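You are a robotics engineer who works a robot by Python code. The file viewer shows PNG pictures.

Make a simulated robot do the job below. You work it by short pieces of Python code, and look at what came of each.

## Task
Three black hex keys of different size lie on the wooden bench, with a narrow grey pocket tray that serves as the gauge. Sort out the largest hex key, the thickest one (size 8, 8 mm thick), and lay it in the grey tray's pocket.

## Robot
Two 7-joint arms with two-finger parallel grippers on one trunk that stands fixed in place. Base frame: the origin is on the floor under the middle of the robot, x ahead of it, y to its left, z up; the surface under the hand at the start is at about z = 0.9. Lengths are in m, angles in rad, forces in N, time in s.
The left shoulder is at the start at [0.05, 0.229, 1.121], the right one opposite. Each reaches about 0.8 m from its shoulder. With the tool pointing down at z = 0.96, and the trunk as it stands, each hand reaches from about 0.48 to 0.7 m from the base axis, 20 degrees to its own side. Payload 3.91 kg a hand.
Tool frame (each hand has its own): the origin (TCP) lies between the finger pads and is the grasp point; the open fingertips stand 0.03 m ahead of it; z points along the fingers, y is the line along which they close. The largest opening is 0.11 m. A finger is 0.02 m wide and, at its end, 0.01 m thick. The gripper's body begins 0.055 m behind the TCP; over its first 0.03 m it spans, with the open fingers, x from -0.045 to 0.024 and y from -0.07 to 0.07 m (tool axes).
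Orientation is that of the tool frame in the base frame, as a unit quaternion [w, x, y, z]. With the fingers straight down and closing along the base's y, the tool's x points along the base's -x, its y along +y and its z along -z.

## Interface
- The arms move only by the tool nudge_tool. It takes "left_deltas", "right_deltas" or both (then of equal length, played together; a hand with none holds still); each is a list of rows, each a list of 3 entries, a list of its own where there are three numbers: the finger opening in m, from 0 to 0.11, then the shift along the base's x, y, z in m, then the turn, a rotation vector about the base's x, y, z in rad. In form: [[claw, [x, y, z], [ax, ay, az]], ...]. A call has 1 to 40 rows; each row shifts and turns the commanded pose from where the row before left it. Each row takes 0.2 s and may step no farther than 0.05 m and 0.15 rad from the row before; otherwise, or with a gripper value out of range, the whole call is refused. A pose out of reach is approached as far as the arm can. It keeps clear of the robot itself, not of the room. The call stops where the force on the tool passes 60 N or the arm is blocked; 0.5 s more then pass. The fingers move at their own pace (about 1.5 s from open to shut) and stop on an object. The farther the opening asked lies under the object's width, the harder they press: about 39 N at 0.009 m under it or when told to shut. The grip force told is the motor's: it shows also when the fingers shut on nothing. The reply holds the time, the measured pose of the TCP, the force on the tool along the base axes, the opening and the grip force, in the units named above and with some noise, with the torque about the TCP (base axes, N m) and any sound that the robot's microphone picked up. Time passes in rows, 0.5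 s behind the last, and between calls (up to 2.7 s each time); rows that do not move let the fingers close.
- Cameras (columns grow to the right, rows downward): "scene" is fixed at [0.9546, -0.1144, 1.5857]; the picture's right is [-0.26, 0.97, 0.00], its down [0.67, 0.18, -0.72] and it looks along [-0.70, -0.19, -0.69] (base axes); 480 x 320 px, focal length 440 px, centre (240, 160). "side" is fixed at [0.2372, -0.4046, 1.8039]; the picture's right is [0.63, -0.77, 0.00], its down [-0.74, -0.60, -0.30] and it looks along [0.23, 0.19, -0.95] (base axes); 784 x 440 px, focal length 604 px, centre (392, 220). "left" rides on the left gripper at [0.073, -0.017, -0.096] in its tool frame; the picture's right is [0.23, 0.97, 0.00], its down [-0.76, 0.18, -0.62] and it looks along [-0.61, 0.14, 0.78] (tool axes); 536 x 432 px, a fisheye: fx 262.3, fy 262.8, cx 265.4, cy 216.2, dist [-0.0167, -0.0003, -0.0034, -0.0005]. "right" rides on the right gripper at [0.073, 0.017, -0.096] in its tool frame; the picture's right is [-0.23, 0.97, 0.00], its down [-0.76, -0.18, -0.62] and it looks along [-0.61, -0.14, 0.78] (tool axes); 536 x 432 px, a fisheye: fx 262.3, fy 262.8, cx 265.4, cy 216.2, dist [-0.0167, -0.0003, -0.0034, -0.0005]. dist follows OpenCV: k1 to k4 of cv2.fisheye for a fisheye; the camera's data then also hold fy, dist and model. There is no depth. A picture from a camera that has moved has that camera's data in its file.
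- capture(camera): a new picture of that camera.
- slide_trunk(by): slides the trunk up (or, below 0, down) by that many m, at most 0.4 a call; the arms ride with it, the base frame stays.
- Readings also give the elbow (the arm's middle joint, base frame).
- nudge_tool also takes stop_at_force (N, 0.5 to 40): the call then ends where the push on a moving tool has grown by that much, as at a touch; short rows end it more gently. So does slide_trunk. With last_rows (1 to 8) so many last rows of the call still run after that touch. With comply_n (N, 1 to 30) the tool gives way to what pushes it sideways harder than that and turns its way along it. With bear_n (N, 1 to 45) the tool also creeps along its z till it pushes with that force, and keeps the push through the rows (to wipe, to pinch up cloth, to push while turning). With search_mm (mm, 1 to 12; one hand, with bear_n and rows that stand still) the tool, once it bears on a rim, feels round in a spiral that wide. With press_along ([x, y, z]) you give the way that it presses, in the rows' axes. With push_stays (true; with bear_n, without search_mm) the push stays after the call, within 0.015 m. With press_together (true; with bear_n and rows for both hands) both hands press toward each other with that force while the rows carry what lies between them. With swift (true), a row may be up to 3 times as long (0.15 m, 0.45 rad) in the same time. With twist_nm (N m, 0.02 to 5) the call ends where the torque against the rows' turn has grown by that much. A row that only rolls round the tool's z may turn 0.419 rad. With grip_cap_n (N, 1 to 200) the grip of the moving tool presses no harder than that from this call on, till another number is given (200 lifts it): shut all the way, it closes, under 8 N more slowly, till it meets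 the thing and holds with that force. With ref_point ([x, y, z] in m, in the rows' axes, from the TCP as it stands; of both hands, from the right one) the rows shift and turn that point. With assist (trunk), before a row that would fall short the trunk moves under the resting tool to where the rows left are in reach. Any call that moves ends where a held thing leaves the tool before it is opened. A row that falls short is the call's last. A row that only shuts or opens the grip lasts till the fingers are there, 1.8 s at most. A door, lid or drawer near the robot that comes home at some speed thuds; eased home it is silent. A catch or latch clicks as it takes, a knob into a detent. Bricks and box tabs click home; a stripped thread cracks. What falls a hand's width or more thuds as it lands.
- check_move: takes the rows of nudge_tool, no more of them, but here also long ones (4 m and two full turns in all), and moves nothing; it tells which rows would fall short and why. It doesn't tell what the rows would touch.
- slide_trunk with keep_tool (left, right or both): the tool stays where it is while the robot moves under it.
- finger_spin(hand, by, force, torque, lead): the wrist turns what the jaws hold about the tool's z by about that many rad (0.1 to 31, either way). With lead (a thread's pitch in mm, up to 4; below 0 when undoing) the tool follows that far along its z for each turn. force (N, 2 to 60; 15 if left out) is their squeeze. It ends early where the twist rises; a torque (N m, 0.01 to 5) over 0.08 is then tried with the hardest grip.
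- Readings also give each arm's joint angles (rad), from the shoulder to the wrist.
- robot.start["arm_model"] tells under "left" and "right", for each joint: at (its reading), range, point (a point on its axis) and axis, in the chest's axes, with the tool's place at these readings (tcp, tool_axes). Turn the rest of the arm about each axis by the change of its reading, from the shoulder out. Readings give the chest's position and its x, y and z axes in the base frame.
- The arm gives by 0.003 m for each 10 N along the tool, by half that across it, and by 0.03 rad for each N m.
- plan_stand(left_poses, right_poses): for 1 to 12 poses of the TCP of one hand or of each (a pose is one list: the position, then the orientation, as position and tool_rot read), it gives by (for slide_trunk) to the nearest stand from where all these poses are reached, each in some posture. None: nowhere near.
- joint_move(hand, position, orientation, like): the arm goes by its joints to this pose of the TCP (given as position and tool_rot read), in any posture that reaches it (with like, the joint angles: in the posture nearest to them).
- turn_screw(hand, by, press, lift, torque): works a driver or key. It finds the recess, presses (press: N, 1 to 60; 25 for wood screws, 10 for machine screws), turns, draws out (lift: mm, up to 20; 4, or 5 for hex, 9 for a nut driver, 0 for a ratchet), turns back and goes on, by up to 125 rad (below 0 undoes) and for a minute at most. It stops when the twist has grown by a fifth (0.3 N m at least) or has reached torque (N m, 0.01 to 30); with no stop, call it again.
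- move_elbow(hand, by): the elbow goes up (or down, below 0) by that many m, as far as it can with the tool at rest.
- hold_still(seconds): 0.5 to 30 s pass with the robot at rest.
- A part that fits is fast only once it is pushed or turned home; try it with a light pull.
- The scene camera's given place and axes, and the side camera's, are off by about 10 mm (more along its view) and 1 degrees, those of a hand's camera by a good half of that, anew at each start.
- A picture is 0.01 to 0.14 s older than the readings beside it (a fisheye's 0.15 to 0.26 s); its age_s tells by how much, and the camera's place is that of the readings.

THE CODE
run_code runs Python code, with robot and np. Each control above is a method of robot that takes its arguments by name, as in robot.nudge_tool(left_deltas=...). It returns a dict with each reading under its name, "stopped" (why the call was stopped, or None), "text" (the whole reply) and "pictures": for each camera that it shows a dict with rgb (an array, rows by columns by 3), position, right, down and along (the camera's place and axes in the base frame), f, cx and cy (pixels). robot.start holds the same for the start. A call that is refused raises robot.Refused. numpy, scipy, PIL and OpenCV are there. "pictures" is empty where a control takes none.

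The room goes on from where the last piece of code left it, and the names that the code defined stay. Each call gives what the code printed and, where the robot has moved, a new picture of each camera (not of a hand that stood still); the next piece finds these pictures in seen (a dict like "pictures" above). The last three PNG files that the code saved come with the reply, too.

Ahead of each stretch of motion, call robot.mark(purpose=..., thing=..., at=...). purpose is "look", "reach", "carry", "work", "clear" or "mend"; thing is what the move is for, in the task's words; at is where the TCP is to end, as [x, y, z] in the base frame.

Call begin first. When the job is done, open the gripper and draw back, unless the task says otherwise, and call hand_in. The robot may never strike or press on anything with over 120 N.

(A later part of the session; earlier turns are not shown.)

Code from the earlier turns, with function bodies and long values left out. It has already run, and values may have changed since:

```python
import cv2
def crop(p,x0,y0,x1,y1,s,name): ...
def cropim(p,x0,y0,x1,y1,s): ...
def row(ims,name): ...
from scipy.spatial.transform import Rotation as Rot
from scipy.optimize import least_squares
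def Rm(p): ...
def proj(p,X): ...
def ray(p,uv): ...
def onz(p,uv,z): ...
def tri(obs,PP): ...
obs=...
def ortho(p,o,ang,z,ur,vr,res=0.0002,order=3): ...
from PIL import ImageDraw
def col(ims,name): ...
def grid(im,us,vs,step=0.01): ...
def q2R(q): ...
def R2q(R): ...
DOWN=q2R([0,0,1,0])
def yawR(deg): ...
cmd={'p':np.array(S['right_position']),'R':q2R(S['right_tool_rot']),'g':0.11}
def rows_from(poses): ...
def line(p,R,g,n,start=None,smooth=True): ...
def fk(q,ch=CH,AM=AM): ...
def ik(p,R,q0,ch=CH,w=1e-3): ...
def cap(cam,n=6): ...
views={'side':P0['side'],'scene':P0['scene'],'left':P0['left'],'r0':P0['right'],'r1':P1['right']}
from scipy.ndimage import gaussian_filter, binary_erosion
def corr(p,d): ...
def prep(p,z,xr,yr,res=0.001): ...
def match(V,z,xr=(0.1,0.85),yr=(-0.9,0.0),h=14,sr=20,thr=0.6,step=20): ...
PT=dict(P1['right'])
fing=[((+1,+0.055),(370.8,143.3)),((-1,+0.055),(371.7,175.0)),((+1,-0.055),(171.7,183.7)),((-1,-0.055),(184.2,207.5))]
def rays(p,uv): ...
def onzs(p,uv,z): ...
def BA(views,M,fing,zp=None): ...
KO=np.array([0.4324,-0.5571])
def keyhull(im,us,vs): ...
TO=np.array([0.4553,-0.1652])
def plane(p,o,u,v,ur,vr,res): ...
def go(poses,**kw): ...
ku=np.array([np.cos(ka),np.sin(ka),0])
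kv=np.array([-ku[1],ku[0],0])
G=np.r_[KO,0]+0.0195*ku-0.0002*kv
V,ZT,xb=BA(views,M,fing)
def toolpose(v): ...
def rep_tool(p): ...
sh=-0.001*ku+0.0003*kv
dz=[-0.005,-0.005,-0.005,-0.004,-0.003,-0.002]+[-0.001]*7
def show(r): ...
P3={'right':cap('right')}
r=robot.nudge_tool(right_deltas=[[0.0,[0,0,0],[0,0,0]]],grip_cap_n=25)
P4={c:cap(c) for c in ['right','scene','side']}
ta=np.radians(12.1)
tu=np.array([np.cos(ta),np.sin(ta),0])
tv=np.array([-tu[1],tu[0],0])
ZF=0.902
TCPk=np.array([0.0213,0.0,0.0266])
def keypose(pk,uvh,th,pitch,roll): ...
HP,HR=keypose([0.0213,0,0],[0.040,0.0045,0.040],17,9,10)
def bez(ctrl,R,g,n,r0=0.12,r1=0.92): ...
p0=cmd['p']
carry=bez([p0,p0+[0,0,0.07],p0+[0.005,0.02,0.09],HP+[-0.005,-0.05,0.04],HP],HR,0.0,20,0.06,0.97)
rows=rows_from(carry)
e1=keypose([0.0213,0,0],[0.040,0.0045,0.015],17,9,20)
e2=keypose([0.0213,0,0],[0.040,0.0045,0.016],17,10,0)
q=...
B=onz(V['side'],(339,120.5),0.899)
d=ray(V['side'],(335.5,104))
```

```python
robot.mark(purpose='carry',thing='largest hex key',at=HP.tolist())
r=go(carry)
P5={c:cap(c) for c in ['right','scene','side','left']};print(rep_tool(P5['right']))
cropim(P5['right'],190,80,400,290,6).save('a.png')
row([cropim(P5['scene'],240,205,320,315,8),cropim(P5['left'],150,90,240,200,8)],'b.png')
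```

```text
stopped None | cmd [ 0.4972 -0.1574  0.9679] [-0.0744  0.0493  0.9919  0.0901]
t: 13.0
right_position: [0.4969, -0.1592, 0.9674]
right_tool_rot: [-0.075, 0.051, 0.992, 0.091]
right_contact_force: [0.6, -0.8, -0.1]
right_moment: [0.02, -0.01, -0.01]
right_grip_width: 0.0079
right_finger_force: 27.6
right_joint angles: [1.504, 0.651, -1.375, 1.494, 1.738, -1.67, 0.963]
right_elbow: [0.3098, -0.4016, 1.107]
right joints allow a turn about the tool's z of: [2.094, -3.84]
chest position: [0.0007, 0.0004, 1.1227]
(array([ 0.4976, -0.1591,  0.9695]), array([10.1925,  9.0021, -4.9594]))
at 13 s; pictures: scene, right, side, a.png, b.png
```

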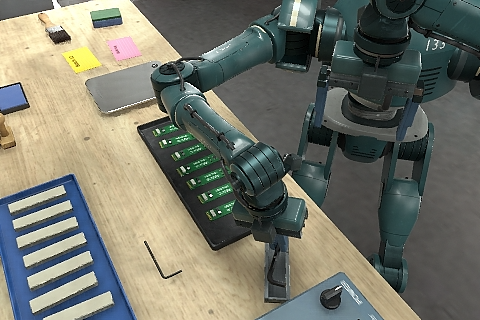

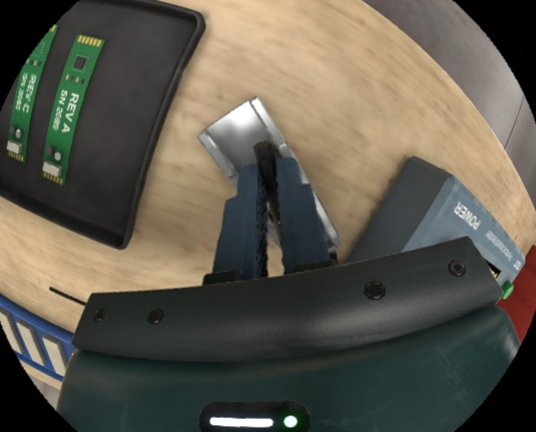

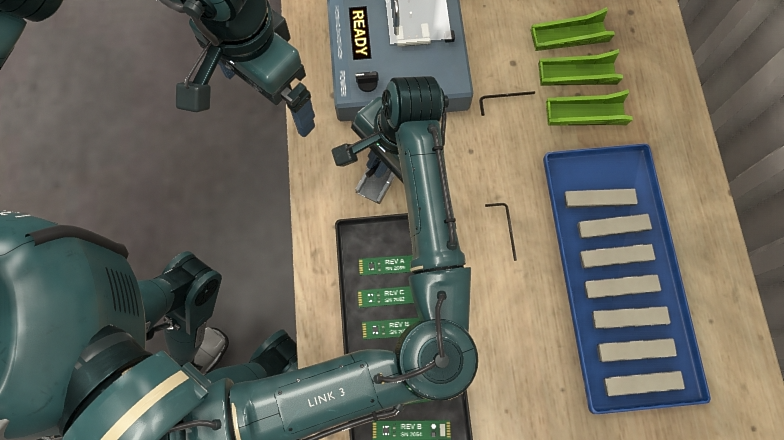

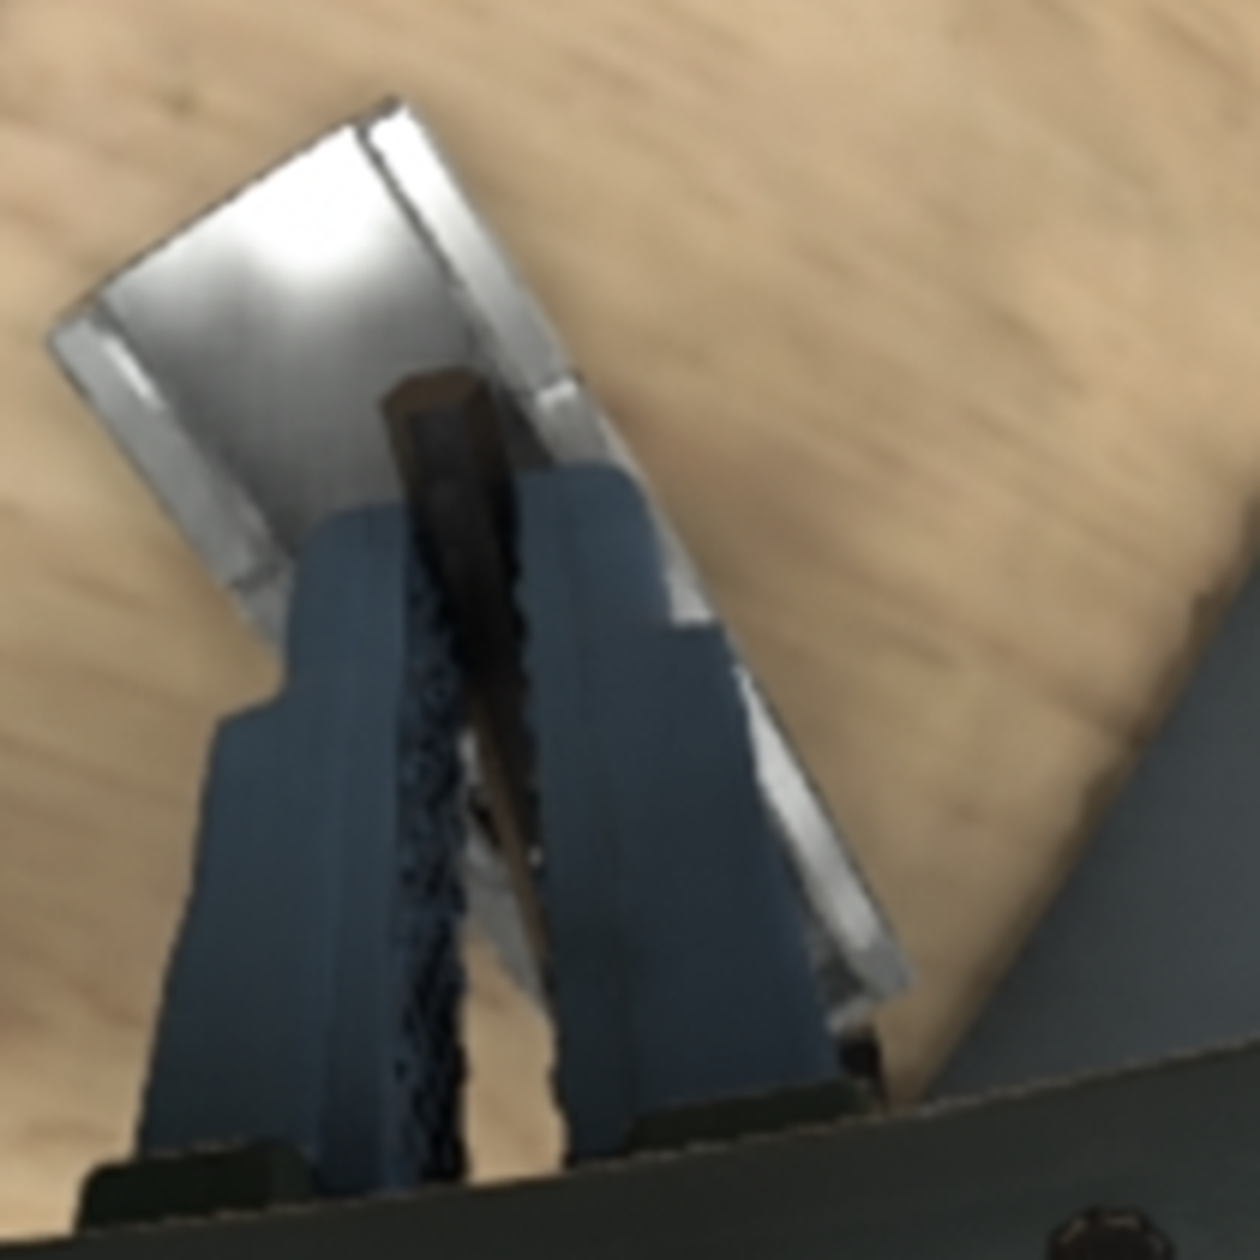

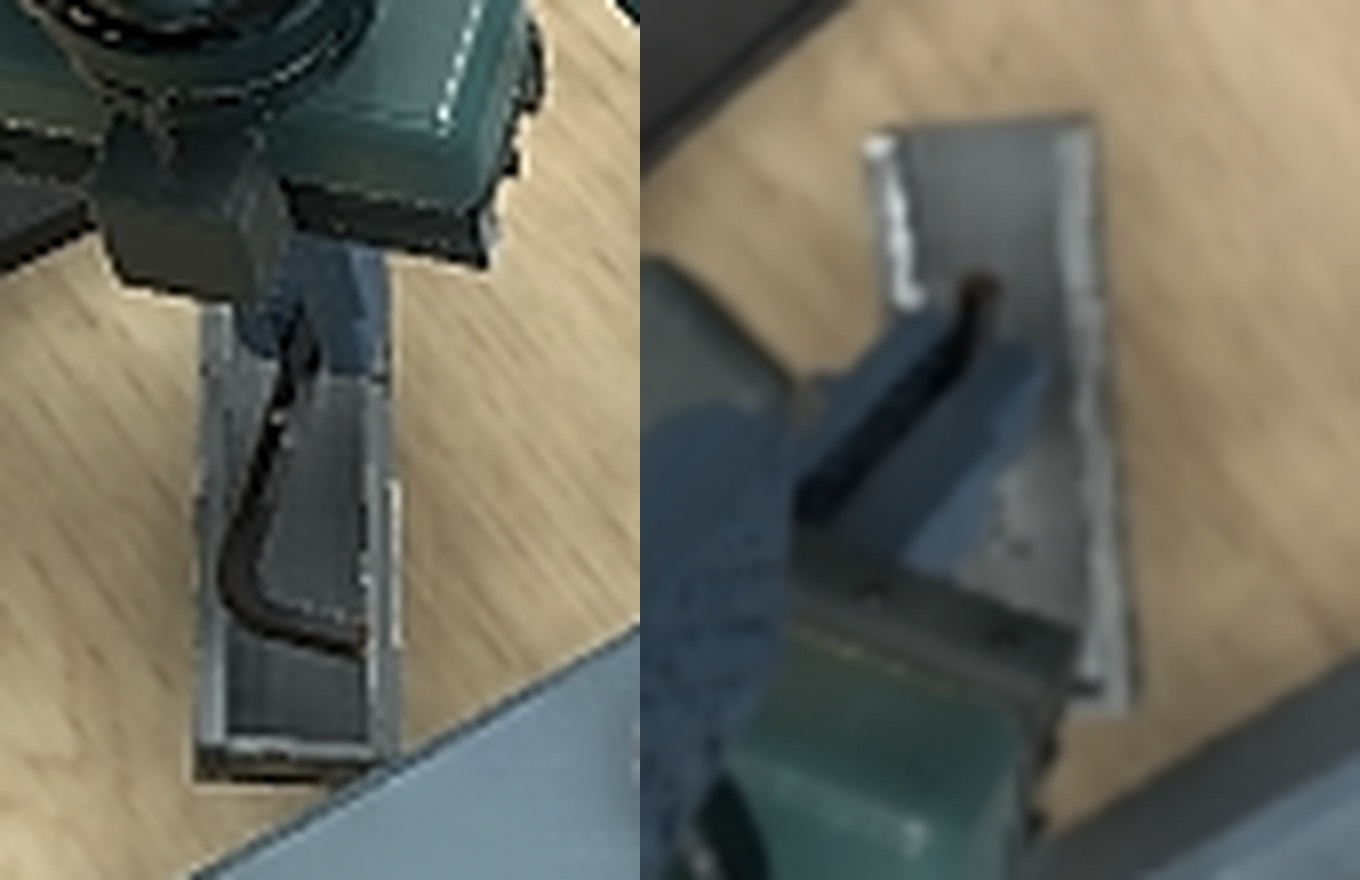

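```python
views['r3']=P3['right'];views['r5']=P5['right']
for k in ['r3','r5']:V[k]=corr(views[k],xb[18:24])
M=match(V,ZT,sr=6);print()
V,ZT,xb=BA(views,M,fing,zp=0.899)
M=match(V,ZT,sr=3);print()
V,ZT,xb=BA(views,M,fing,zp=0.899)
for k in ['r0','r1','r2','r3','r5']:
    tp,tR=toolpose(V[k]);print(k,tp,(tR*DOWN.inv()).as_euler('xyz',degrees=True))
o5={'t_notchL':(190+556/6,80+390/6),'t_notchR':(190+250/6,80+580/6),'t_openL':(190+385/6,80+118/6),'t_openR':(190+70/6,80+330/6),'t_endL':(190+897/6,80+997/6)}
for k,uv in o5.items():
    o=dict(obs[k]);o['r5']=uv;X=tri(o,V);print(k,X,(X[:2]-TO)@np.array([tu[:2],tv[:2]]).T)
print('cam',(V['r5']['position'][:2]-TO)@np.array([tu[:2],tv[:2]]).T,V['r5']['position'][2])
im,us,vs=ortho(V['r5'],TO,ta,0.9133,(-0.01,0.135),(-0.03,0.03),0.0001);A=grid(im,us,vs)
for a,b in [(0.003,0.008),(0.01,0.015),(0.017,0.022),(0.025,0.03),(0.036,0.039),(0.08,0.084),(0.1,0.105),(0.11,0.118)]:
    g=im[:,(us>a)&(us<b)][...,2].mean(1);d=np.gradient(gaussian_filter(g,1))
    pk=[i for i in range(1,len(d)-1) if abs(d[i])>0.9 and abs(d[i])>=abs(d[i-1]) and abs(d[i])>abs(d[i+1]) and abs(vs[i])>0.011]
    print(a,[(round(float(vs[i]*1000),1),round(float(d[i]),1)) for i in pk])
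im,us,vs=ortho(V['r5'],TO,ta,0.9013,(-0.01,0.135),(-0.03,0.03),0.0001)
col([A,grid(im,us,vs)],'a.png')
pt=corr(PT,xb[18:24]);ims=[]
for q in (P3,P4,P5):
    pt['rgb']=q['right']['rgb']
    im,us,vs=plane(pt,[0,0,0.0266],[-1,0,0],[0,1,0],(-0.03,0.085),(-0.016,0.036),0.0001);ims.append(grid((im/255)**0.6*255,us,vs))
col(ims,'b.png')
```

```text
side scene 134; side left 95; side r0 89; side r1 81; side r2 26; side r3 16; side r5 55; scene left 87; scene r0 251; scene r1 53; scene r2 34; scene r3 26; scene r5 50; left r0 74; left r1 40; left r2 12; left r3 8; left r5 52; r0 r1 54; r0 r2 28; r0 r3 21; r0 r5 49; r1 r2 41; r1 r3 31; r1 r5 19; r2 r3 41; r2 r5 1; 
[[ 0.0023 -0.0016  0.0009 -0.0036 -0.0109 -0.0041]
 [ 0.0061 -0.008  -0.0041 -0.0095  0.0065 -0.0016]
 [-0.0015  0.0064 -0.0001  0.0094  0.003   0.0092]
 [-0.0033  0.0014  0.0066  0.0011  0.0005 -0.0006]]
sd right [0.0004 0.0004 0.0006 0.001  0.0015 0.0017]
z 0.8988308868903628 0.00046345281896540254 finger [ 0.0003 -0.0005] [-0.1702  0.0962 -0.3681 -1.4103  0.7225 -0.07    0.6605  1.7055]
[[ 0.0005 -0.0004  0.0001 -0.0031 -0.0008 -0.0012]
 [ 0.0009 -0.0017  0.0005  0.0007  0.0009  0.002 ]
 [-0.0006  0.0021 -0.0007  0.0012  0.0004 -0.    ]
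 [-0.001   0.0005 -0.0005  0.0006 -0.0005  0.0002]
 [-0.0005 -0.0007  0.0003  0.0011 -0.0009  0.    ]]
{('side', 'scene'): 0.08, ('side', 'left'): 0.14, ('side', 'r0'): 0.1, ('side', 'r1'): 0.15, ('side', 'r2'): 0.14, ('side', 'r3'): 0.16, ('side', 'r5'): 0.13, ('scene', 'left'): 0.12, ('scene', 'r0'): 0.09, ('scene', 'r1'): 0.1, ('scene', 'r2'): 0.07, ('scene', 'r3'): 0.14, ('scene', 'r5'): 0.15, ('left', 'r0'): 0.13, ('left', 'r1'): 0.17, ('left', 'r2'): 0.24, ('left', 'r3'): 0.25, ('left', 'r5'): 0.15, ('r0', 'r1'): 0.12, ('r0', 'r2'): 0.09, ('r0', 'r3'): 0.19, ('r0', 'r5'): 0.16, ('r1', 'r2'): 0.07, ('r1', 'r3'): 0.12, ('r1', 'r5'): 0.11, ('r2', 'r3'): 0.08, ('r2', 'r5'): 0.45}
side scene 132; side left 97; side r0 86; side r1 64; side r2 31; side r3 17; side r5 54; scene left 85; scene r0 235; scene r1 52; scene r2 37; scene r3 28; scene r5 49; left r0 72; left r1 38; left r2 13; left r3 13; left r5 50; r0 r1 46; r0 r2 30; r0 r3 24; r0 r5 42; r1 r2 48; r1 r3 37; r1 r5 15; r2 r3 44; 
[[ 0.0033 -0.002   0.0013 -0.0041 -0.0119 -0.0038]
 [ 0.006  -0.0081 -0.0037 -0.0096  0.0066 -0.0015]
 [-0.0015  0.0064  0.0001  0.0097  0.0026  0.0093]
 [-0.0034  0.0014  0.0066  0.0012  0.001  -0.0005]]
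sd right [0.0004 0.0004 0.0006 0.001  0.0015 0.0017]
z 0.8988432424368381 0.0004634687914406938 finger [ 0.0003 -0.0004] [-0.2056  0.1284 -0.4105 -1.3803  0.7169 -0.0515  0.6526  1.7318]
[[ 0.0006 -0.0004  0.0001 -0.0031 -0.0012 -0.0012]
 [ 0.0007 -0.0017  0.0003  0.0007  0.002   0.0023]
 [-0.0005  0.0021 -0.0007  0.0012  0.0006 -0.    ]
 [-0.0009  0.0004 -0.0005  0.0004 -0.0003 -0.0001]
 [-0.0005 -0.0007  0.0004  0.0014 -0.0019  0.    ]]
{('side', 'scene'): 0.06, ('side', 'left'): 0.12, ('side', 'r0'): 0.11, ('side', 'r1'): 0.11, ('side', 'r2'): 0.11, ('side', 'r3'): 0.17, ('side', 'r5'): 0.11, ('scene', 'left'): 0.09, ('scene', 'r0'): 0.08, ('scene', 'r1'): 0.08, ('scene', 'r2'): 0.08, ('scene', 'r3'): 0.1, ('scene', 'r5'): 0.13, ('left', 'r0'): 0.12, ('left', 'r1'): 0.16, ('left', 'r2'): 0.16, ('left', 'r3'): 0.21, ('left', 'r5'): 0.16, ('r0', 'r1'): 0.08, ('r0', 'r2'): 0.1, ('r0', 'r3'): 0.11, ('r0', 'r5'): 0.17, ('r1', 'r2'): 0.07, ('r1', 'r3'): 0.08, ('r1', 'r5'): 0.07, ('r2', 'r3'): 0.05}
r0 [ 0.2987 -0.4579  1.11  ] [-0.0989  0.0162 -0.0027]
r1 [ 0.4561 -0.5292  1.0092] [ 0.2455 -0.1492 54.4275]
r2 [ 0.4447 -0.5401  0.9575] [ 0.048  -0.0548 54.573 ]
r3 [ 0.4438 -0.5419  0.9301] [ 0.0273 -0.0521 54.5688]
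r5 [ 0.4968 -0.1594  0.9687] [10.1227  9.1073 -5.0099]
t_notchL [ 0.4853 -0.1398  0.9135] [0.0347 0.0185]
t_notchR [ 0.4931 -0.1757  0.9128] [ 0.0347 -0.0182]
t_openL [ 0.4527 -0.1462  0.9133] [0.0014 0.0191]
t_openR [ 0.4606 -0.1833  0.9127] [ 0.0014 -0.0188]
t_endL [ 0.5755 -0.1207  0.9138] [0.1269 0.0183]
cam [-0.0101  0.009 ] 1.0708701204787723
0.003 [(21.1, 10.1), (16.5, -13.2), (15.3, 12.6), (-11.1, -1.1), (-14.0, -2.7), (-15.3, 6.2), (-17.1, -1.6), (-20.9, -5.5), (-22.0, 2.9)]
0.01 [(20.9, 8.7), (16.5, -11.3), (15.1, 7.7), (-15.2, 5.9), (-16.8, -3.6), (-20.8, -2.0)]
0.017 [(21.0, 3.9), (16.5, -6.0), (-15.3, 2.5), (-20.8, -2.4), (-22.0, 1.3)]
0.025 [(21.9, 2.9), (16.5, -2.5), (14.9, -2.1), (12.7, -1.0), (-13.9, 3.2), (-20.9, -1.3)]
0.036 [(20.7, 2.4), (19.0, -1.2), (16.5, -2.0), (14.8, -5.0), (-15.4, 1.2), (-17.1, 1.5), (-22.1, -1.4)]
0.08 [(22.0, -1.4), (20.6, 8.6), (18.1, -7.0), (-11.5, -1.7), (-15.2, 1.6), (-20.7, -1.9), (-23.7, -1.5)]
0.1 [(20.5, 4.0), (16.1, -3.4), (14.8, -3.9), (13.2, 1.0), (-21.2, 4.0)]
0.11 [(20.4, 4.7), (16.2, -2.8), (14.6, -3.3), (-27.1, 4.1)]
at 13 s; pictures: a.png, b.png
```

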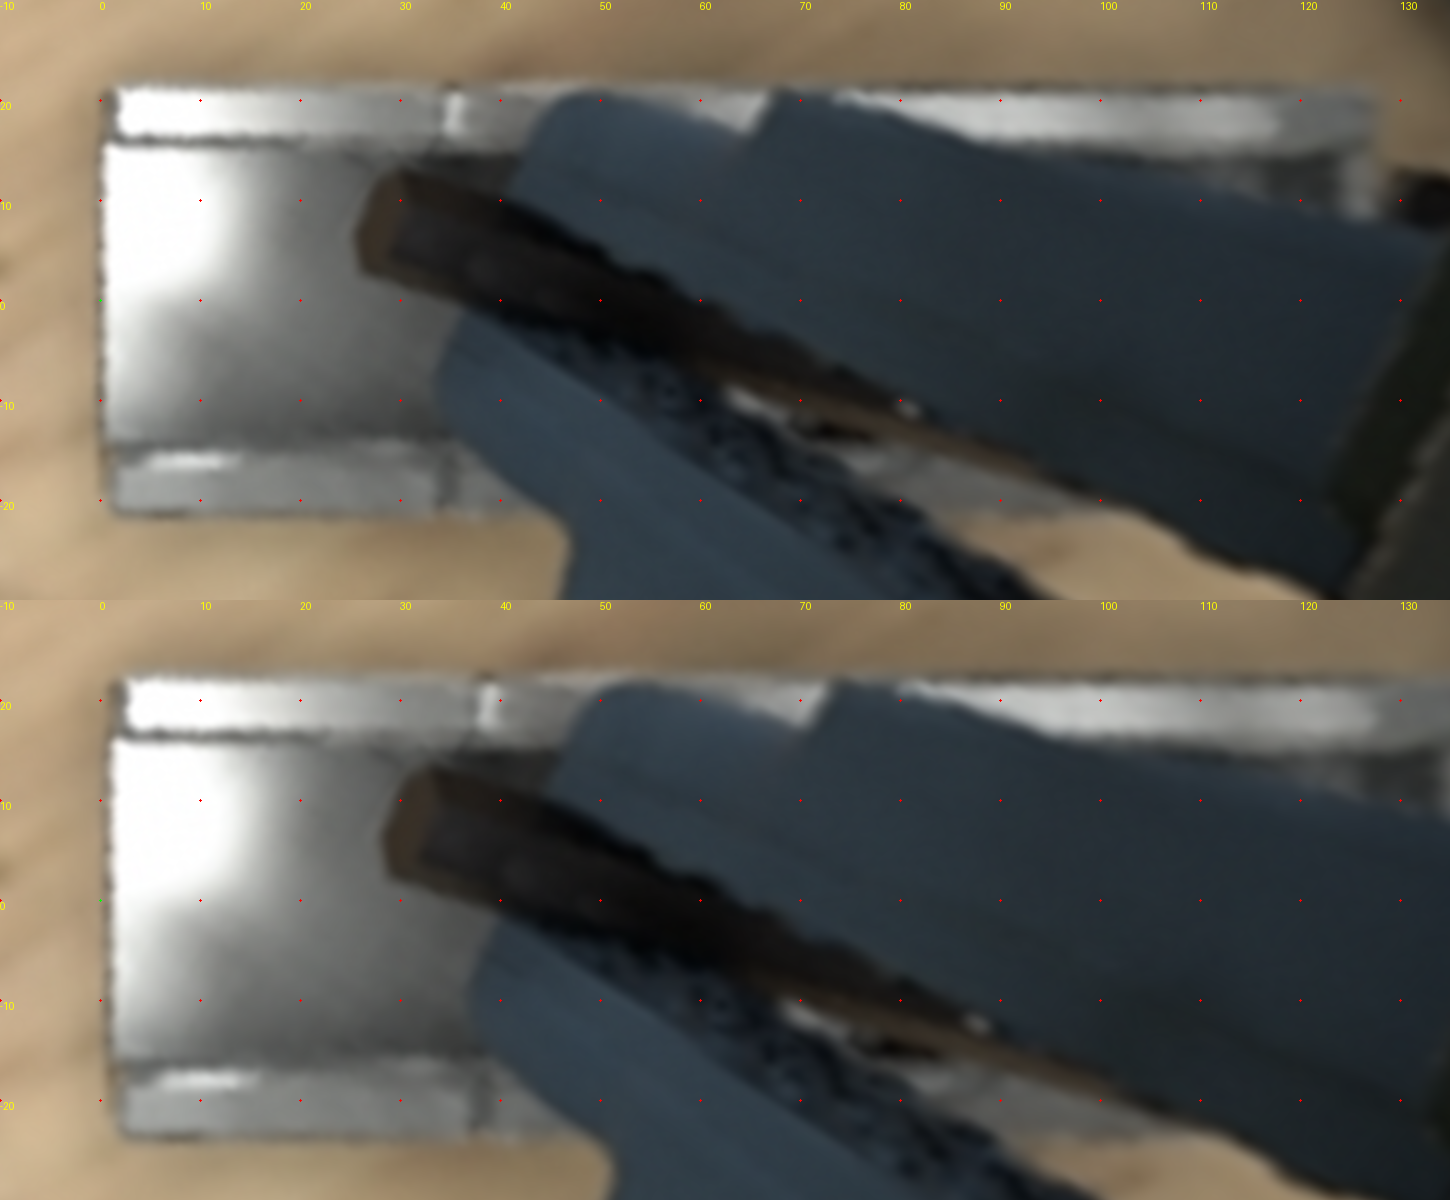

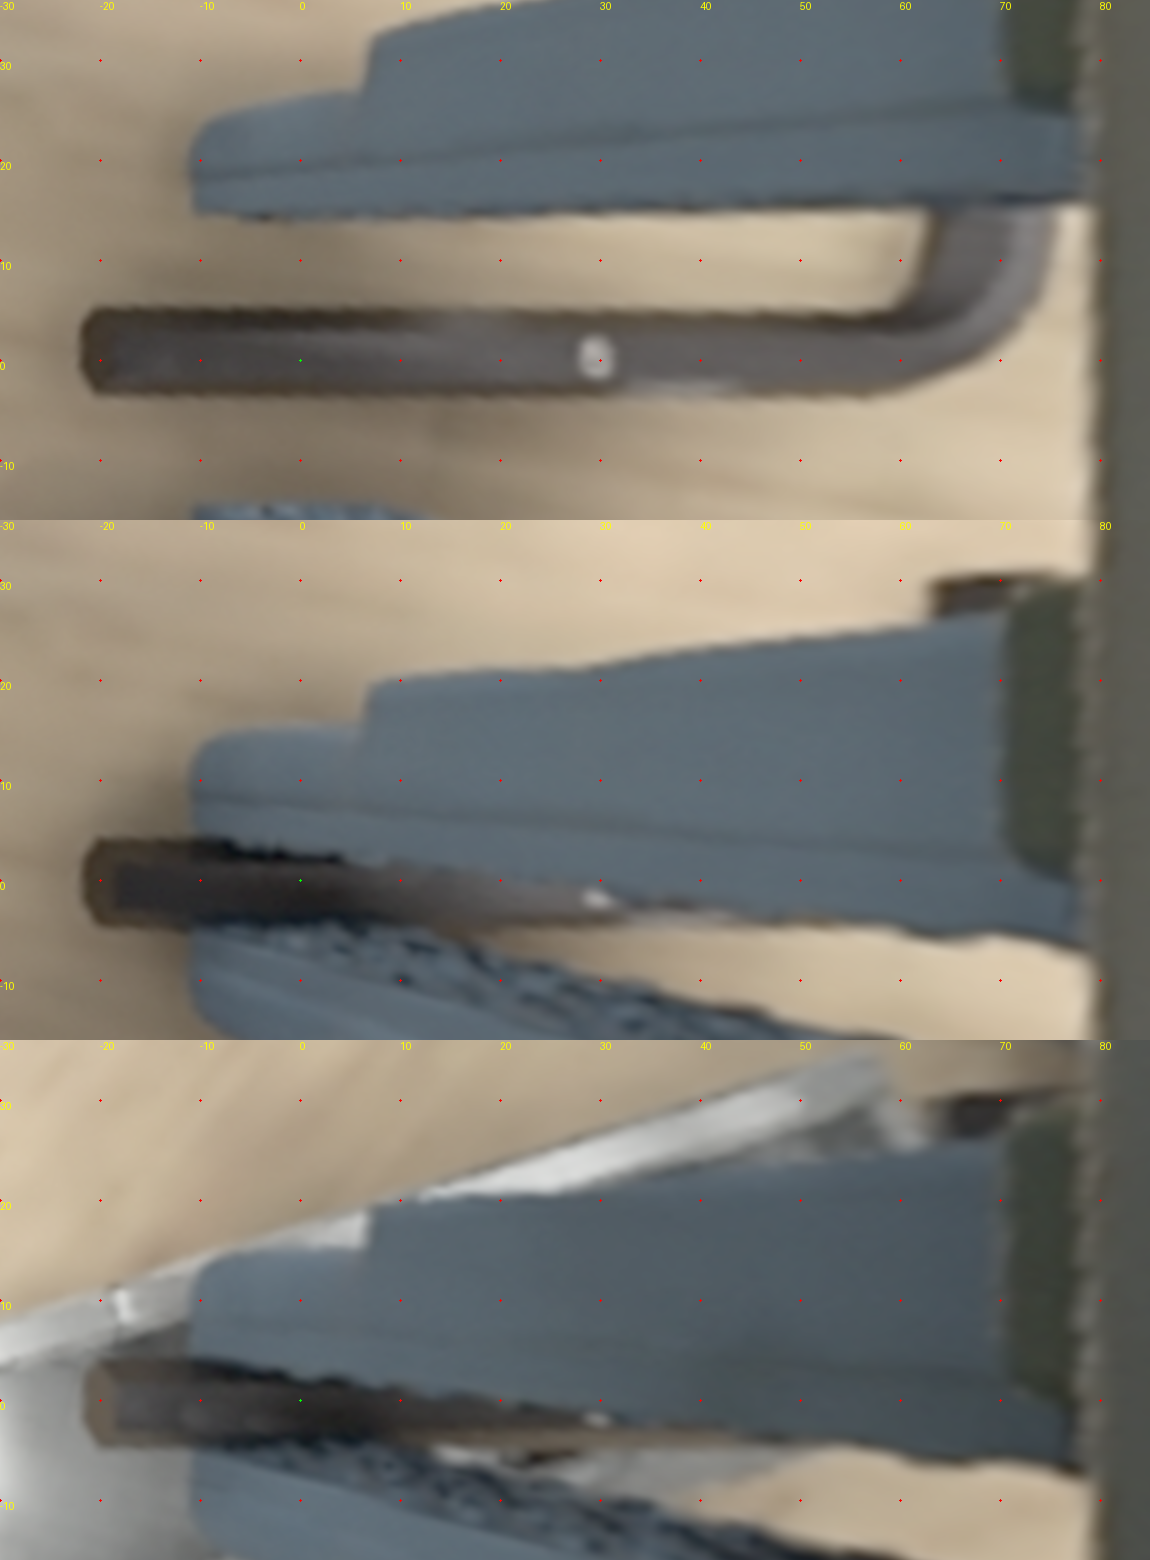

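```python
def keyverts(L,Ss,Rb,rc,n=8):
    C=[(0,0,0)]+[(L-Rb+Rb*np.sin(t),Rb-Rb*np.cos(t),t) for t in np.linspace(0,np.pi/2,n+1)]+[(L,Ss,np.pi/2)]
    return np.array([[[x-np.sin(t)*rc*np.cos(k),y+np.cos(t)*rc*np.cos(k),rc*np.sin(k)] for k in np.arange(6)*np.pi/3] for x,y,t in C])
from scipy.spatial import ConvexHull
def sdist(p,W,px):
    uv=proj(p,W.reshape(-1,3)).reshape(-1,6,2);d=np.full(len(px),1e9);inside=np.zeros(len(px),bool)
    for i in range(len(uv)-1):
        E=ConvexHull(np.r_[uv[i],uv[i+1]]).equations;d=np.minimum(d,(px@E[:,:2].T+E[:,2]).max(1))
    return d
def render(p,W,box,ss=4):
    x0,y0,x1,y1=box;X,Y=np.meshgrid(x0+(np.arange((x1-x0)*ss)+.5)/ss,y0+(np.arange((y1-y0)*ss)+.5)/ss)
    d=sdist(p,W,np.c_[X.ravel(),Y.ravel()]).reshape(X.shape)
    m=np.clip(0.5-d*ss,0,1).astype(np.float32);m=cv2.morphologyEx(m,cv2.MORPH_CLOSE,np.ones((3,3),np.uint8))
    return m.reshape(y1-y0,ss,x1-x0,ss).mean((1,3))
p=V['r1'];box=(250,75,328,192)
for gam in (1.0,2.2):
    g=((p['rgb'][box[1]:box[3],box[0]:box[2]].mean(2)/255)**gam).astype(np.float32)
    msk=cv2.dilate((g<(85/255)**gam).astype(np.uint8),np.ones((5,5),np.uint8));bg=cv2.inpaint(g*255,msk,3,cv2.INPAINT_NS)/255
    def f(x):
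        W=Rot.from_euler('z',54.7+x[2],degrees=True).apply(keyverts(*(x[3:7]/1000)).reshape(-1,3))+[KO[0]+x[0]/1000,KO[1]+x[1]/1000,ZT+0.004]
        m=gaussian_filter(render(p,W,box),x[7]);return (m*(40/255)**gam+(1-m)*bg-g).ravel()
    s=least_squares(f,np.array([1,1,1,89.3,31.4,12,4.6,0.7]),jac=lambda x:np.array([(f(x+0.05*e)-f(x-0.05*e))/0.1 for e in np.eye(8)]).T,max_nfev=12)
    K=keyverts(*s.x[3:7],n=24).reshape(-1,3)
    print(gam,s.x,min((np.ptp(K[:,:2]@[-np.sin(a),np.cos(a)]).round(2),np.degrees(a).round(1)) for a in np.radians(np.arange(0,25,0.1))))
```

```text
1.0 [-1.0885 -0.8457 -0.3569 89.7744 30.9989 12.9788  4.6687  0.7143] (np.float64(32.41), np.float64(17.2))
2.2 [-1.1899 -0.9546 -0.3573 90.0005 31.2333 12.8002  4.8246  0.7012] (np.float64(32.87), np.float64(17.2))
at 13 s; pictures: none, as the robot has not moved
```

```python
ZF=0.9014;RIM=11.8;HW=15.4;TCPk=np.array([0.0203,0.0002,0.0268])
KV=keyverts(90,31.2,12.8,4.62,n=16)
def dense(KV):
    o=[]
    for i in range(len(KV)-1):
        n=max(1,int(np.linalg.norm(KV[i+1,0]-KV[i,0])/1.0))
        for t in np.linspace(0,1,n+1):
            ring=KV[i]*(1-t)+KV[i+1]*t
            for s_ in (0,.25,.5,.75):o.append(ring*(1-s_)+np.roll(ring,1,0)*s_)
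    return np.concatenate(o)
KD=dense(KV)
def fingerpts(h):
    o=[]
    for sg in(1,-1):
        o.append(np.array([[20.3+a,0.2+sg*(h+b),-3.2+c] for a in(-10,0,10) for b,c in [(b,0) for b in np.linspace(0,10,21)]+[(10,c) for c in np.linspace(0,25,51)]]))
    return o
def walld(Q):
    def boxd(lo,hi):
        d=np.maximum(np.array(lo)-Q,Q-np.array(hi));return np.linalg.norm(np.maximum(d,0),axis=1)+np.minimum(d.max(1),0)
    return dict(L=boxd([1,HW,-3],[127,21.5,RIM]).min(),R=boxd([1,-21.5,-3],[127,-HW,RIM]).min(),E=boxd([124,-21,-3],[127,21,RIM]).min(),F=Q[:,2].min())
Tm=np.array([tu,tv,[0,0,1]])
def intray(p,R,Q):
    Rk=R*DOWN.inv();return (p+Rk.apply(Q/1000-TCPk)-np.r_[TO,ZF])@Tm.T*1000
def clear(p,R,h=4.4):
    f=fingerpts(h)
    return {n:{k:round(float(v),1) for k,v in walld(intray(p,R,Q)).items() if v<15} for n,Q in [('tail',KD[KD[:,0]<15]),('bend',KD[(KD[:,0]>50)&(KD[:,1]<15)]),('short',KD[KD[:,1]>20]),('fin',f[0]),('fout',f[1])]}
for roll in (0,10,15,20,23,26,30):
    print(roll,min((np.ptp(Rot.from_euler('ZYX',[-th,0,roll],degrees=True).apply(KD)[:,1]).round(2),th.round(1)) for th in np.arange(10,20,0.2)))
for th,pitch,roll,v,H in [(15.5,8,20,4.3,13.3),(15.5,7,24,4.3,12.3),(15,7,22,4.2,12.6),(15.5,9,15,4.3,14.2)]:
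    p_,R_=keypose([0.0203,0,0],[0.041,v/1000,H/1000],th,pitch,roll);print(th,pitch,roll,clear(p_,R_));print('    open',{k:v for k,v in clear(p_,R_,6.7).items() if k[0]=='f'})
print('now',clear(*toolpose(V['r5'])),intray(*toolpose(V['r5']),np.array([[20.3,0,0]])))
```

```text
0 (np.float64(32.58), np.float64(17.2))
10 (np.float64(32.11), np.float64(17.0))
15 (np.float64(31.85), np.float64(16.8))
20 (np.float64(31.34), np.float64(16.6))
23 (np.float64(30.93), np.float64(16.4))
26 (np.float64(30.44), np.float64(16.2))
30 (np.float64(29.67), np.float64(15.8))
15.5 8 20 {'tail': {'L': 2.6, 'F': 9.7}, 'bend': {'L': 14.2, 'R': -0.2, 'E': 7.7, 'F': 0.5}, 'short': {'L': -0.4, 'E': 3.3, 'F': 6.7}, 'fin': {'L': 1.8, 'F': 10.5}, 'fout': {'L': 11.0, 'R': 2.4, 'F': 4.1}}
    open {'fin': {'L': 1.8, 'F': 11.3}, 'fout': {'L': 13.1, 'R': 0.2, 'F': 3.3}}
15.5 7 24 {'tail': {'L': 2.0, 'F': 8.5}, 'bend': {'L': 14.4, 'R': -0.1, 'E': 7.6, 'F': 0.5}, 'short': {'L': 1.2, 'E': 4.6, 'F': 8.4}, 'fin': {'L': 1.9, 'F': 10.0}, 'fout': {'L': 10.7, 'R': 1.6, 'F': 2.4}}
    open {'fin': {'L': 1.9, 'F': 11.0}, 'fout': {'L': 12.7, 'R': -0.3, 'F': 1.5}}
15 7 22 {'tail': {'L': 2.4, 'F': 8.8}, 'bend': {'L': 13.8, 'R': 0.3, 'E': 7.5, 'F': 0.8}, 'short': {'L': 0.2, 'E': 4.3, 'F': 7.9}, 'fin': {'L': 1.8, 'F': 10.1}, 'fout': {'L': 11.1, 'R': 1.9, 'F': 3.2}}
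    open {'fin': {'L': 1.8, 'F': 11.0}, 'fout': {'L': 13.1, 'R': -0.2, 'F': 2.3}}
15.5 9 15 {'tail': {'L': 3.4, 'F': 10.8}, 'bend': {'L': 14.1, 'R': -0.2, 'E': 7.9, 'F': 0.2}, 'short': {'L': -1.0, 'E': 3.0, 'F': 4.5}, 'fin': {'L': 1.3, 'F': 10.8}, 'fout': {'L': 11.4, 'R': 3.0, 'F': 6.0}}
    open {'fin': {'L': 1.3, 'F': 11.3}, 'fout': {'L': 13.5, 'R': 0.8, 'F': 5.4}}
now {'tail': {}, 'bend': {}, 'short': {}, 'fin': {}, 'fout': {}} [[39.1473  2.5045 41.2142]]
at 13 s; pictures: none, as the robot has not moved
```

```python
FP,FR=keypose([0.0203,0,0],[0.0415,0.0048,0.0122],15.5,7,22);print(clear(FP,FR),clear(FP,FR,6.7)['fout'])
robot.mark(purpose='carry',thing='largest hex key',at=FP.tolist())
r=go(line(FP+[0,0.0008,0.014],FR,0.0,6))
def locate(p):
    v=corr(p,xb[18:24]);ms=[]
    for k in ['side','scene','r5']:
        ms+=match({k:V[k],'n':v},ZT,xr=(0.3,0.72),yr=(-0.38,0.02),sr=5,step=10)
    X=np.array([onz(V[a],ua,ZT) for a,b,ua,ub in ms]);U=np.array([m[3] for m in ms])
    s=least_squares(lambda d:np.r_[(onzs(corr(v,d),U,ZT)-X)[:,:2].ravel()/0.0005,d/np.r_[[.001]*3,[.002]*3]],np.zeros(6),loss='soft_l1',x_scale=0.002)
    print('fit',s.x,np.median(abs(s.fun))*0.5);return corr(v,s.x)
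P6={c:cap(c) for c in ['right','scene']};v6=locate(P6['right']);tp,tR=toolpose(v6)
print(tp,(tR*DOWN.inv()).as_euler('ZYX',degrees=True),rep_tool(P6['right']))
print(intray(tp,tR,np.array([[20.3,0,0]])));print(clear(np.r_[tp[:2],FP[2]],tR))
def overlay(p,box,s,tp,tR):
    I=cropim(p,*box,s);d=ImageDraw.Draw(I);Rk=tR*DOWN.inv()
    def pl(W,c): d.line([tuple(x) for x in (proj(p,W)-box[:2])*s],fill=c)
    for j in (0,3): pl(tp+Rk.apply(KV[:,j]/1000-TCPk),(255,0,0))
    for i in (0,-1): pl(tp+Rk.apply(KV[i][[0,1,2,3,4,5,0]]/1000-TCPk),(255,0,0))
    pl(np.r_[TO,ZF]+np.array([[1,HW,RIM],[124,HW,RIM],[124,-HW,RIM],[1,-HW,RIM]])@Tm/1000,(0,255,0))
    return I
sc=dict(V['scene']);sc['rgb']=P6['scene']['rgb']
row([overlay(v6,(190,80,370,290),5,tp,tR),overlay(sc,(245,215,315,315),10,tp,tR)],'a.png')
```

```text
{'tail': {'L': 1.6, 'F': 8.4}, 'bend': {'L': 13.8, 'R': 0.4, 'E': 7.1, 'F': 0.4}, 'short': {'L': -0.0, 'E': 3.6, 'F': 7.5}, 'fin': {'L': 1.2, 'F': 9.7}, 'fout': {'L': 10.4, 'R': 2.3, 'F': 2.8}} {'L': 12.4, 'R': 0.2, 'F': 1.9}
stopped None | cmd [ 0.4973 -0.161   0.9523] [-0.0543  0.0407  0.979   0.1921]
t: 14.4
right_position: [0.4966, -0.1622, 0.9535]
right_tool_rot: [-0.055, 0.041, 0.979, 0.193]
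right_contact_force: [-0.3, 0.7, -1.2]
right_moment: [-0.02, 0.03, -0.04]
right_grip_width: 0.0079
right_finger_force: 27.0
right_joint angles: [1.396, 0.752, -1.299, 1.546, 1.785, -1.51, 0.867]
right_elbow: [0.2861, -0.4273, 1.0861]
right joints allow a turn about the tool's z of: [2.094, -3.84]
chest position: [0.0007, 0.0003, 1.1227]
side n 127; scene n 109; r5 n 144; fit [ 0.0011  0.0001  0.0003 -0.0008 -0.0088 -0.0068] 0.1373265614569713
[ 0.4973 -0.1619  0.9536] [-3.3816  7.2951 21.4508] (array([ 0.497 , -0.1619,  0.9539]), array([22.0805,  7.2011, -3.4102]))
[[41.2835  4.5297 27.423 ]]
{'tail': {'L': 1.9, 'F': 8.4}, 'bend': {'L': 14.0, 'R': 0.1, 'E': 7.3, 'F': 0.0}, 'short': {'L': -0.4, 'E': 3.4, 'F': 6.9}, 'fin': {'L': 1.1, 'F': 9.6}, 'fout': {'L': 10.7, 'R': 2.0, 'F': 2.7}}
at 14 s; pictures: scene, right, side, a.png
```

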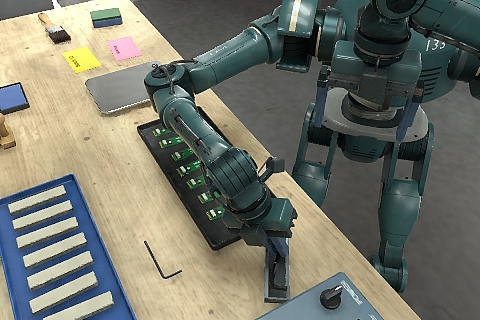

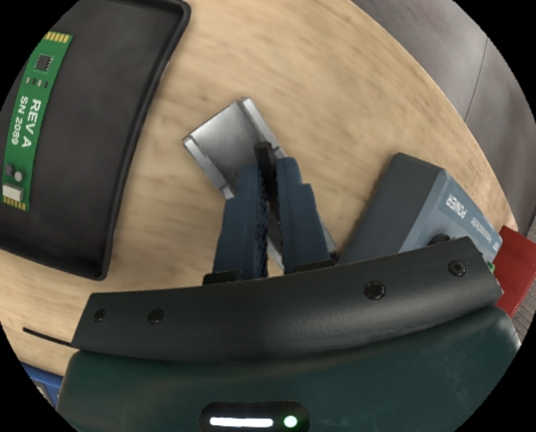

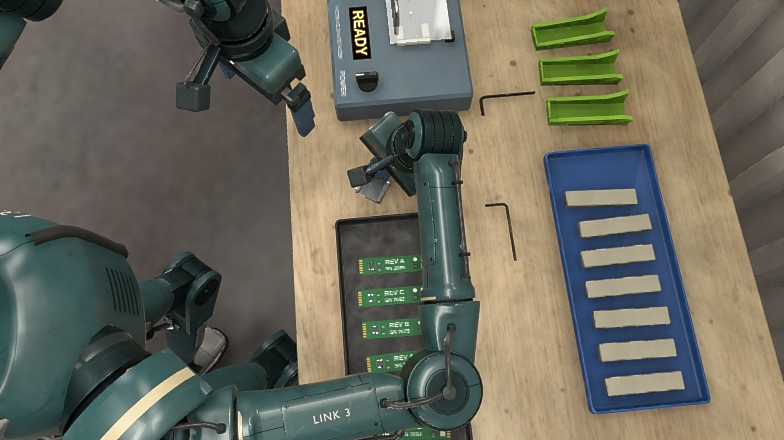

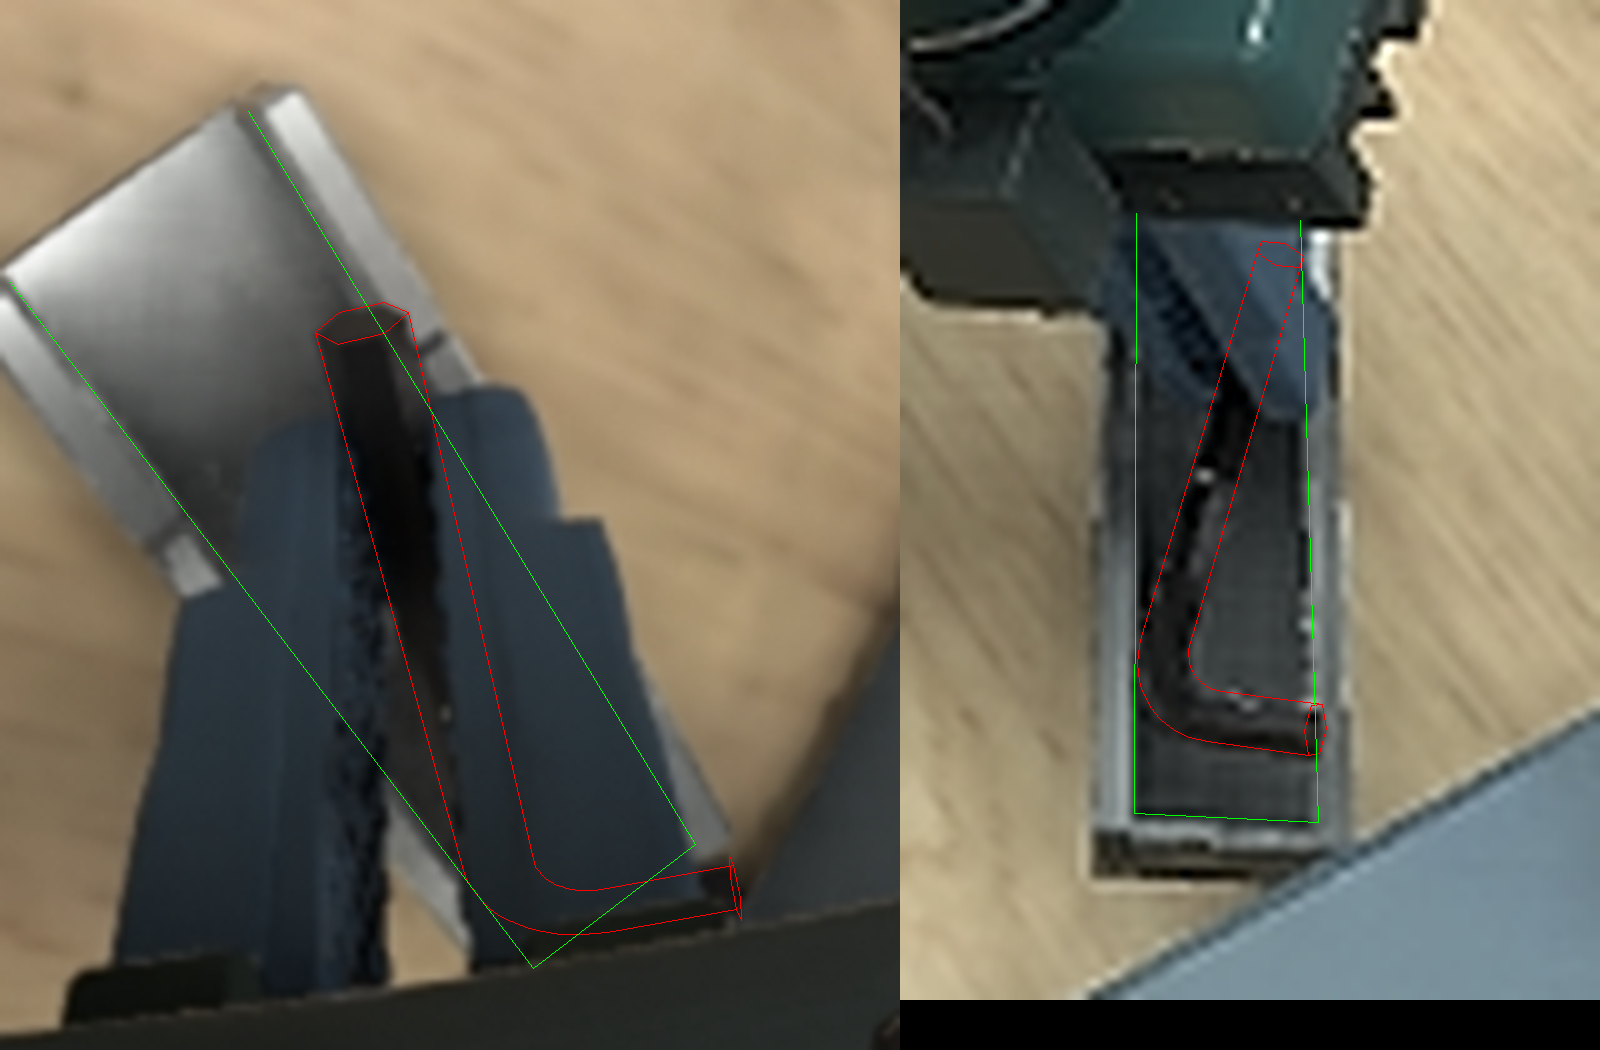

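```python
robot.mark(purpose='carry',thing='largest hex key',at=FP.tolist())
dz=[2,2,2,2,1.5,1.5,1,1,1,1,0.5,0.5]
rows=[[0.0,(tv*0.00015*(i<2)+[0,0,-d/1000]).tolist(),[0,0,0]] for i,d in enumerate(dz)]
r=robot.nudge_tool(right_deltas=rows,stop_at_force=2.0);show(r)
P7={c:cap(c) for c in ['right','scene','left']};v7=locate(P7['right']);tp,tR=toolpose(v7)
print(tp,(tR*DOWN.inv()).as_euler('ZYX',degrees=True),rep_tool(P7['right']))
print(intray(tp,tR,np.array([[20.3,0,0]])));print(clear(tp,tR),clear(tp,tR,6.7)['fout'])
sc=dict(V['scene']);sc['rgb']=P7['scene']['rgb']
row([overlay(v7,(190,80,370,290),5,tp,tR),overlay(sc,(245,215,315,315),10,tp,tR)],'a.png')
row([cropim(P7['right'],170,90,370,290,5),cropim(P7['left'],150,90,240,200,8)],'b.png')
```

```text
stopped stopped in row 12 (right hand): the force on the tool changed by as much as was asked; the commanded pose now lies on the row's line, as far along as the tool got
t: 17.5
right_position: [0.4978, -0.1613, 0.9384]
right_tool_rot: [-0.055, 0.041, 0.979, 0.193]
right_contact_force: [-0.3, 0.4, 0.5]
right_moment: [0.01, -0.05, 0.01]
right_grip_width: 0.0079
right_finger_force: 27.4
right_joint angles: [1.388, 0.754, -1.33, 1.546, 1.78, -1.473, 0.857]
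right_elbow: [0.2871, -0.4261, 1.0835]
right joints allow a turn about the tool's z of: [2.094, -3.84]
chest position: [0.0007, 0.0004, 1.1225]
stopped in row 12 (right hand): the force on the tool changed by as much as was asked; the commanded pose now lies on the row's line, as far along as the tool got
side n 114; scene n 99; r5 n 141; fit [-0.001   0.0008 -0.0013  0.0006  0.0001  0.0008] 0.13538020366136994
[ 0.4971 -0.1615  0.9394] [-3.4135  7.1394 22.1609] (array([ 0.4975, -0.1601,  0.9383]), array([22.1235,  7.1014, -3.391 ]))
[[41.2702  5.243  13.2968]]
{'tail': {'L': 1.7, 'F': 9.5}, 'bend': {'L': 13.4, 'R': 0.8, 'E': 7.3, 'F': 1.4}, 'short': {'L': 0.6, 'E': 4.3, 'F': 8.5}, 'fin': {'L': 2.1, 'F': 10.8}, 'fout': {'L': 9.9, 'R': 3.1, 'F': 3.8}} {'L': 12.0, 'R': 0.9, 'F': 2.9}
at 18 s; pictures: scene, right, side, a.png, b.png
```

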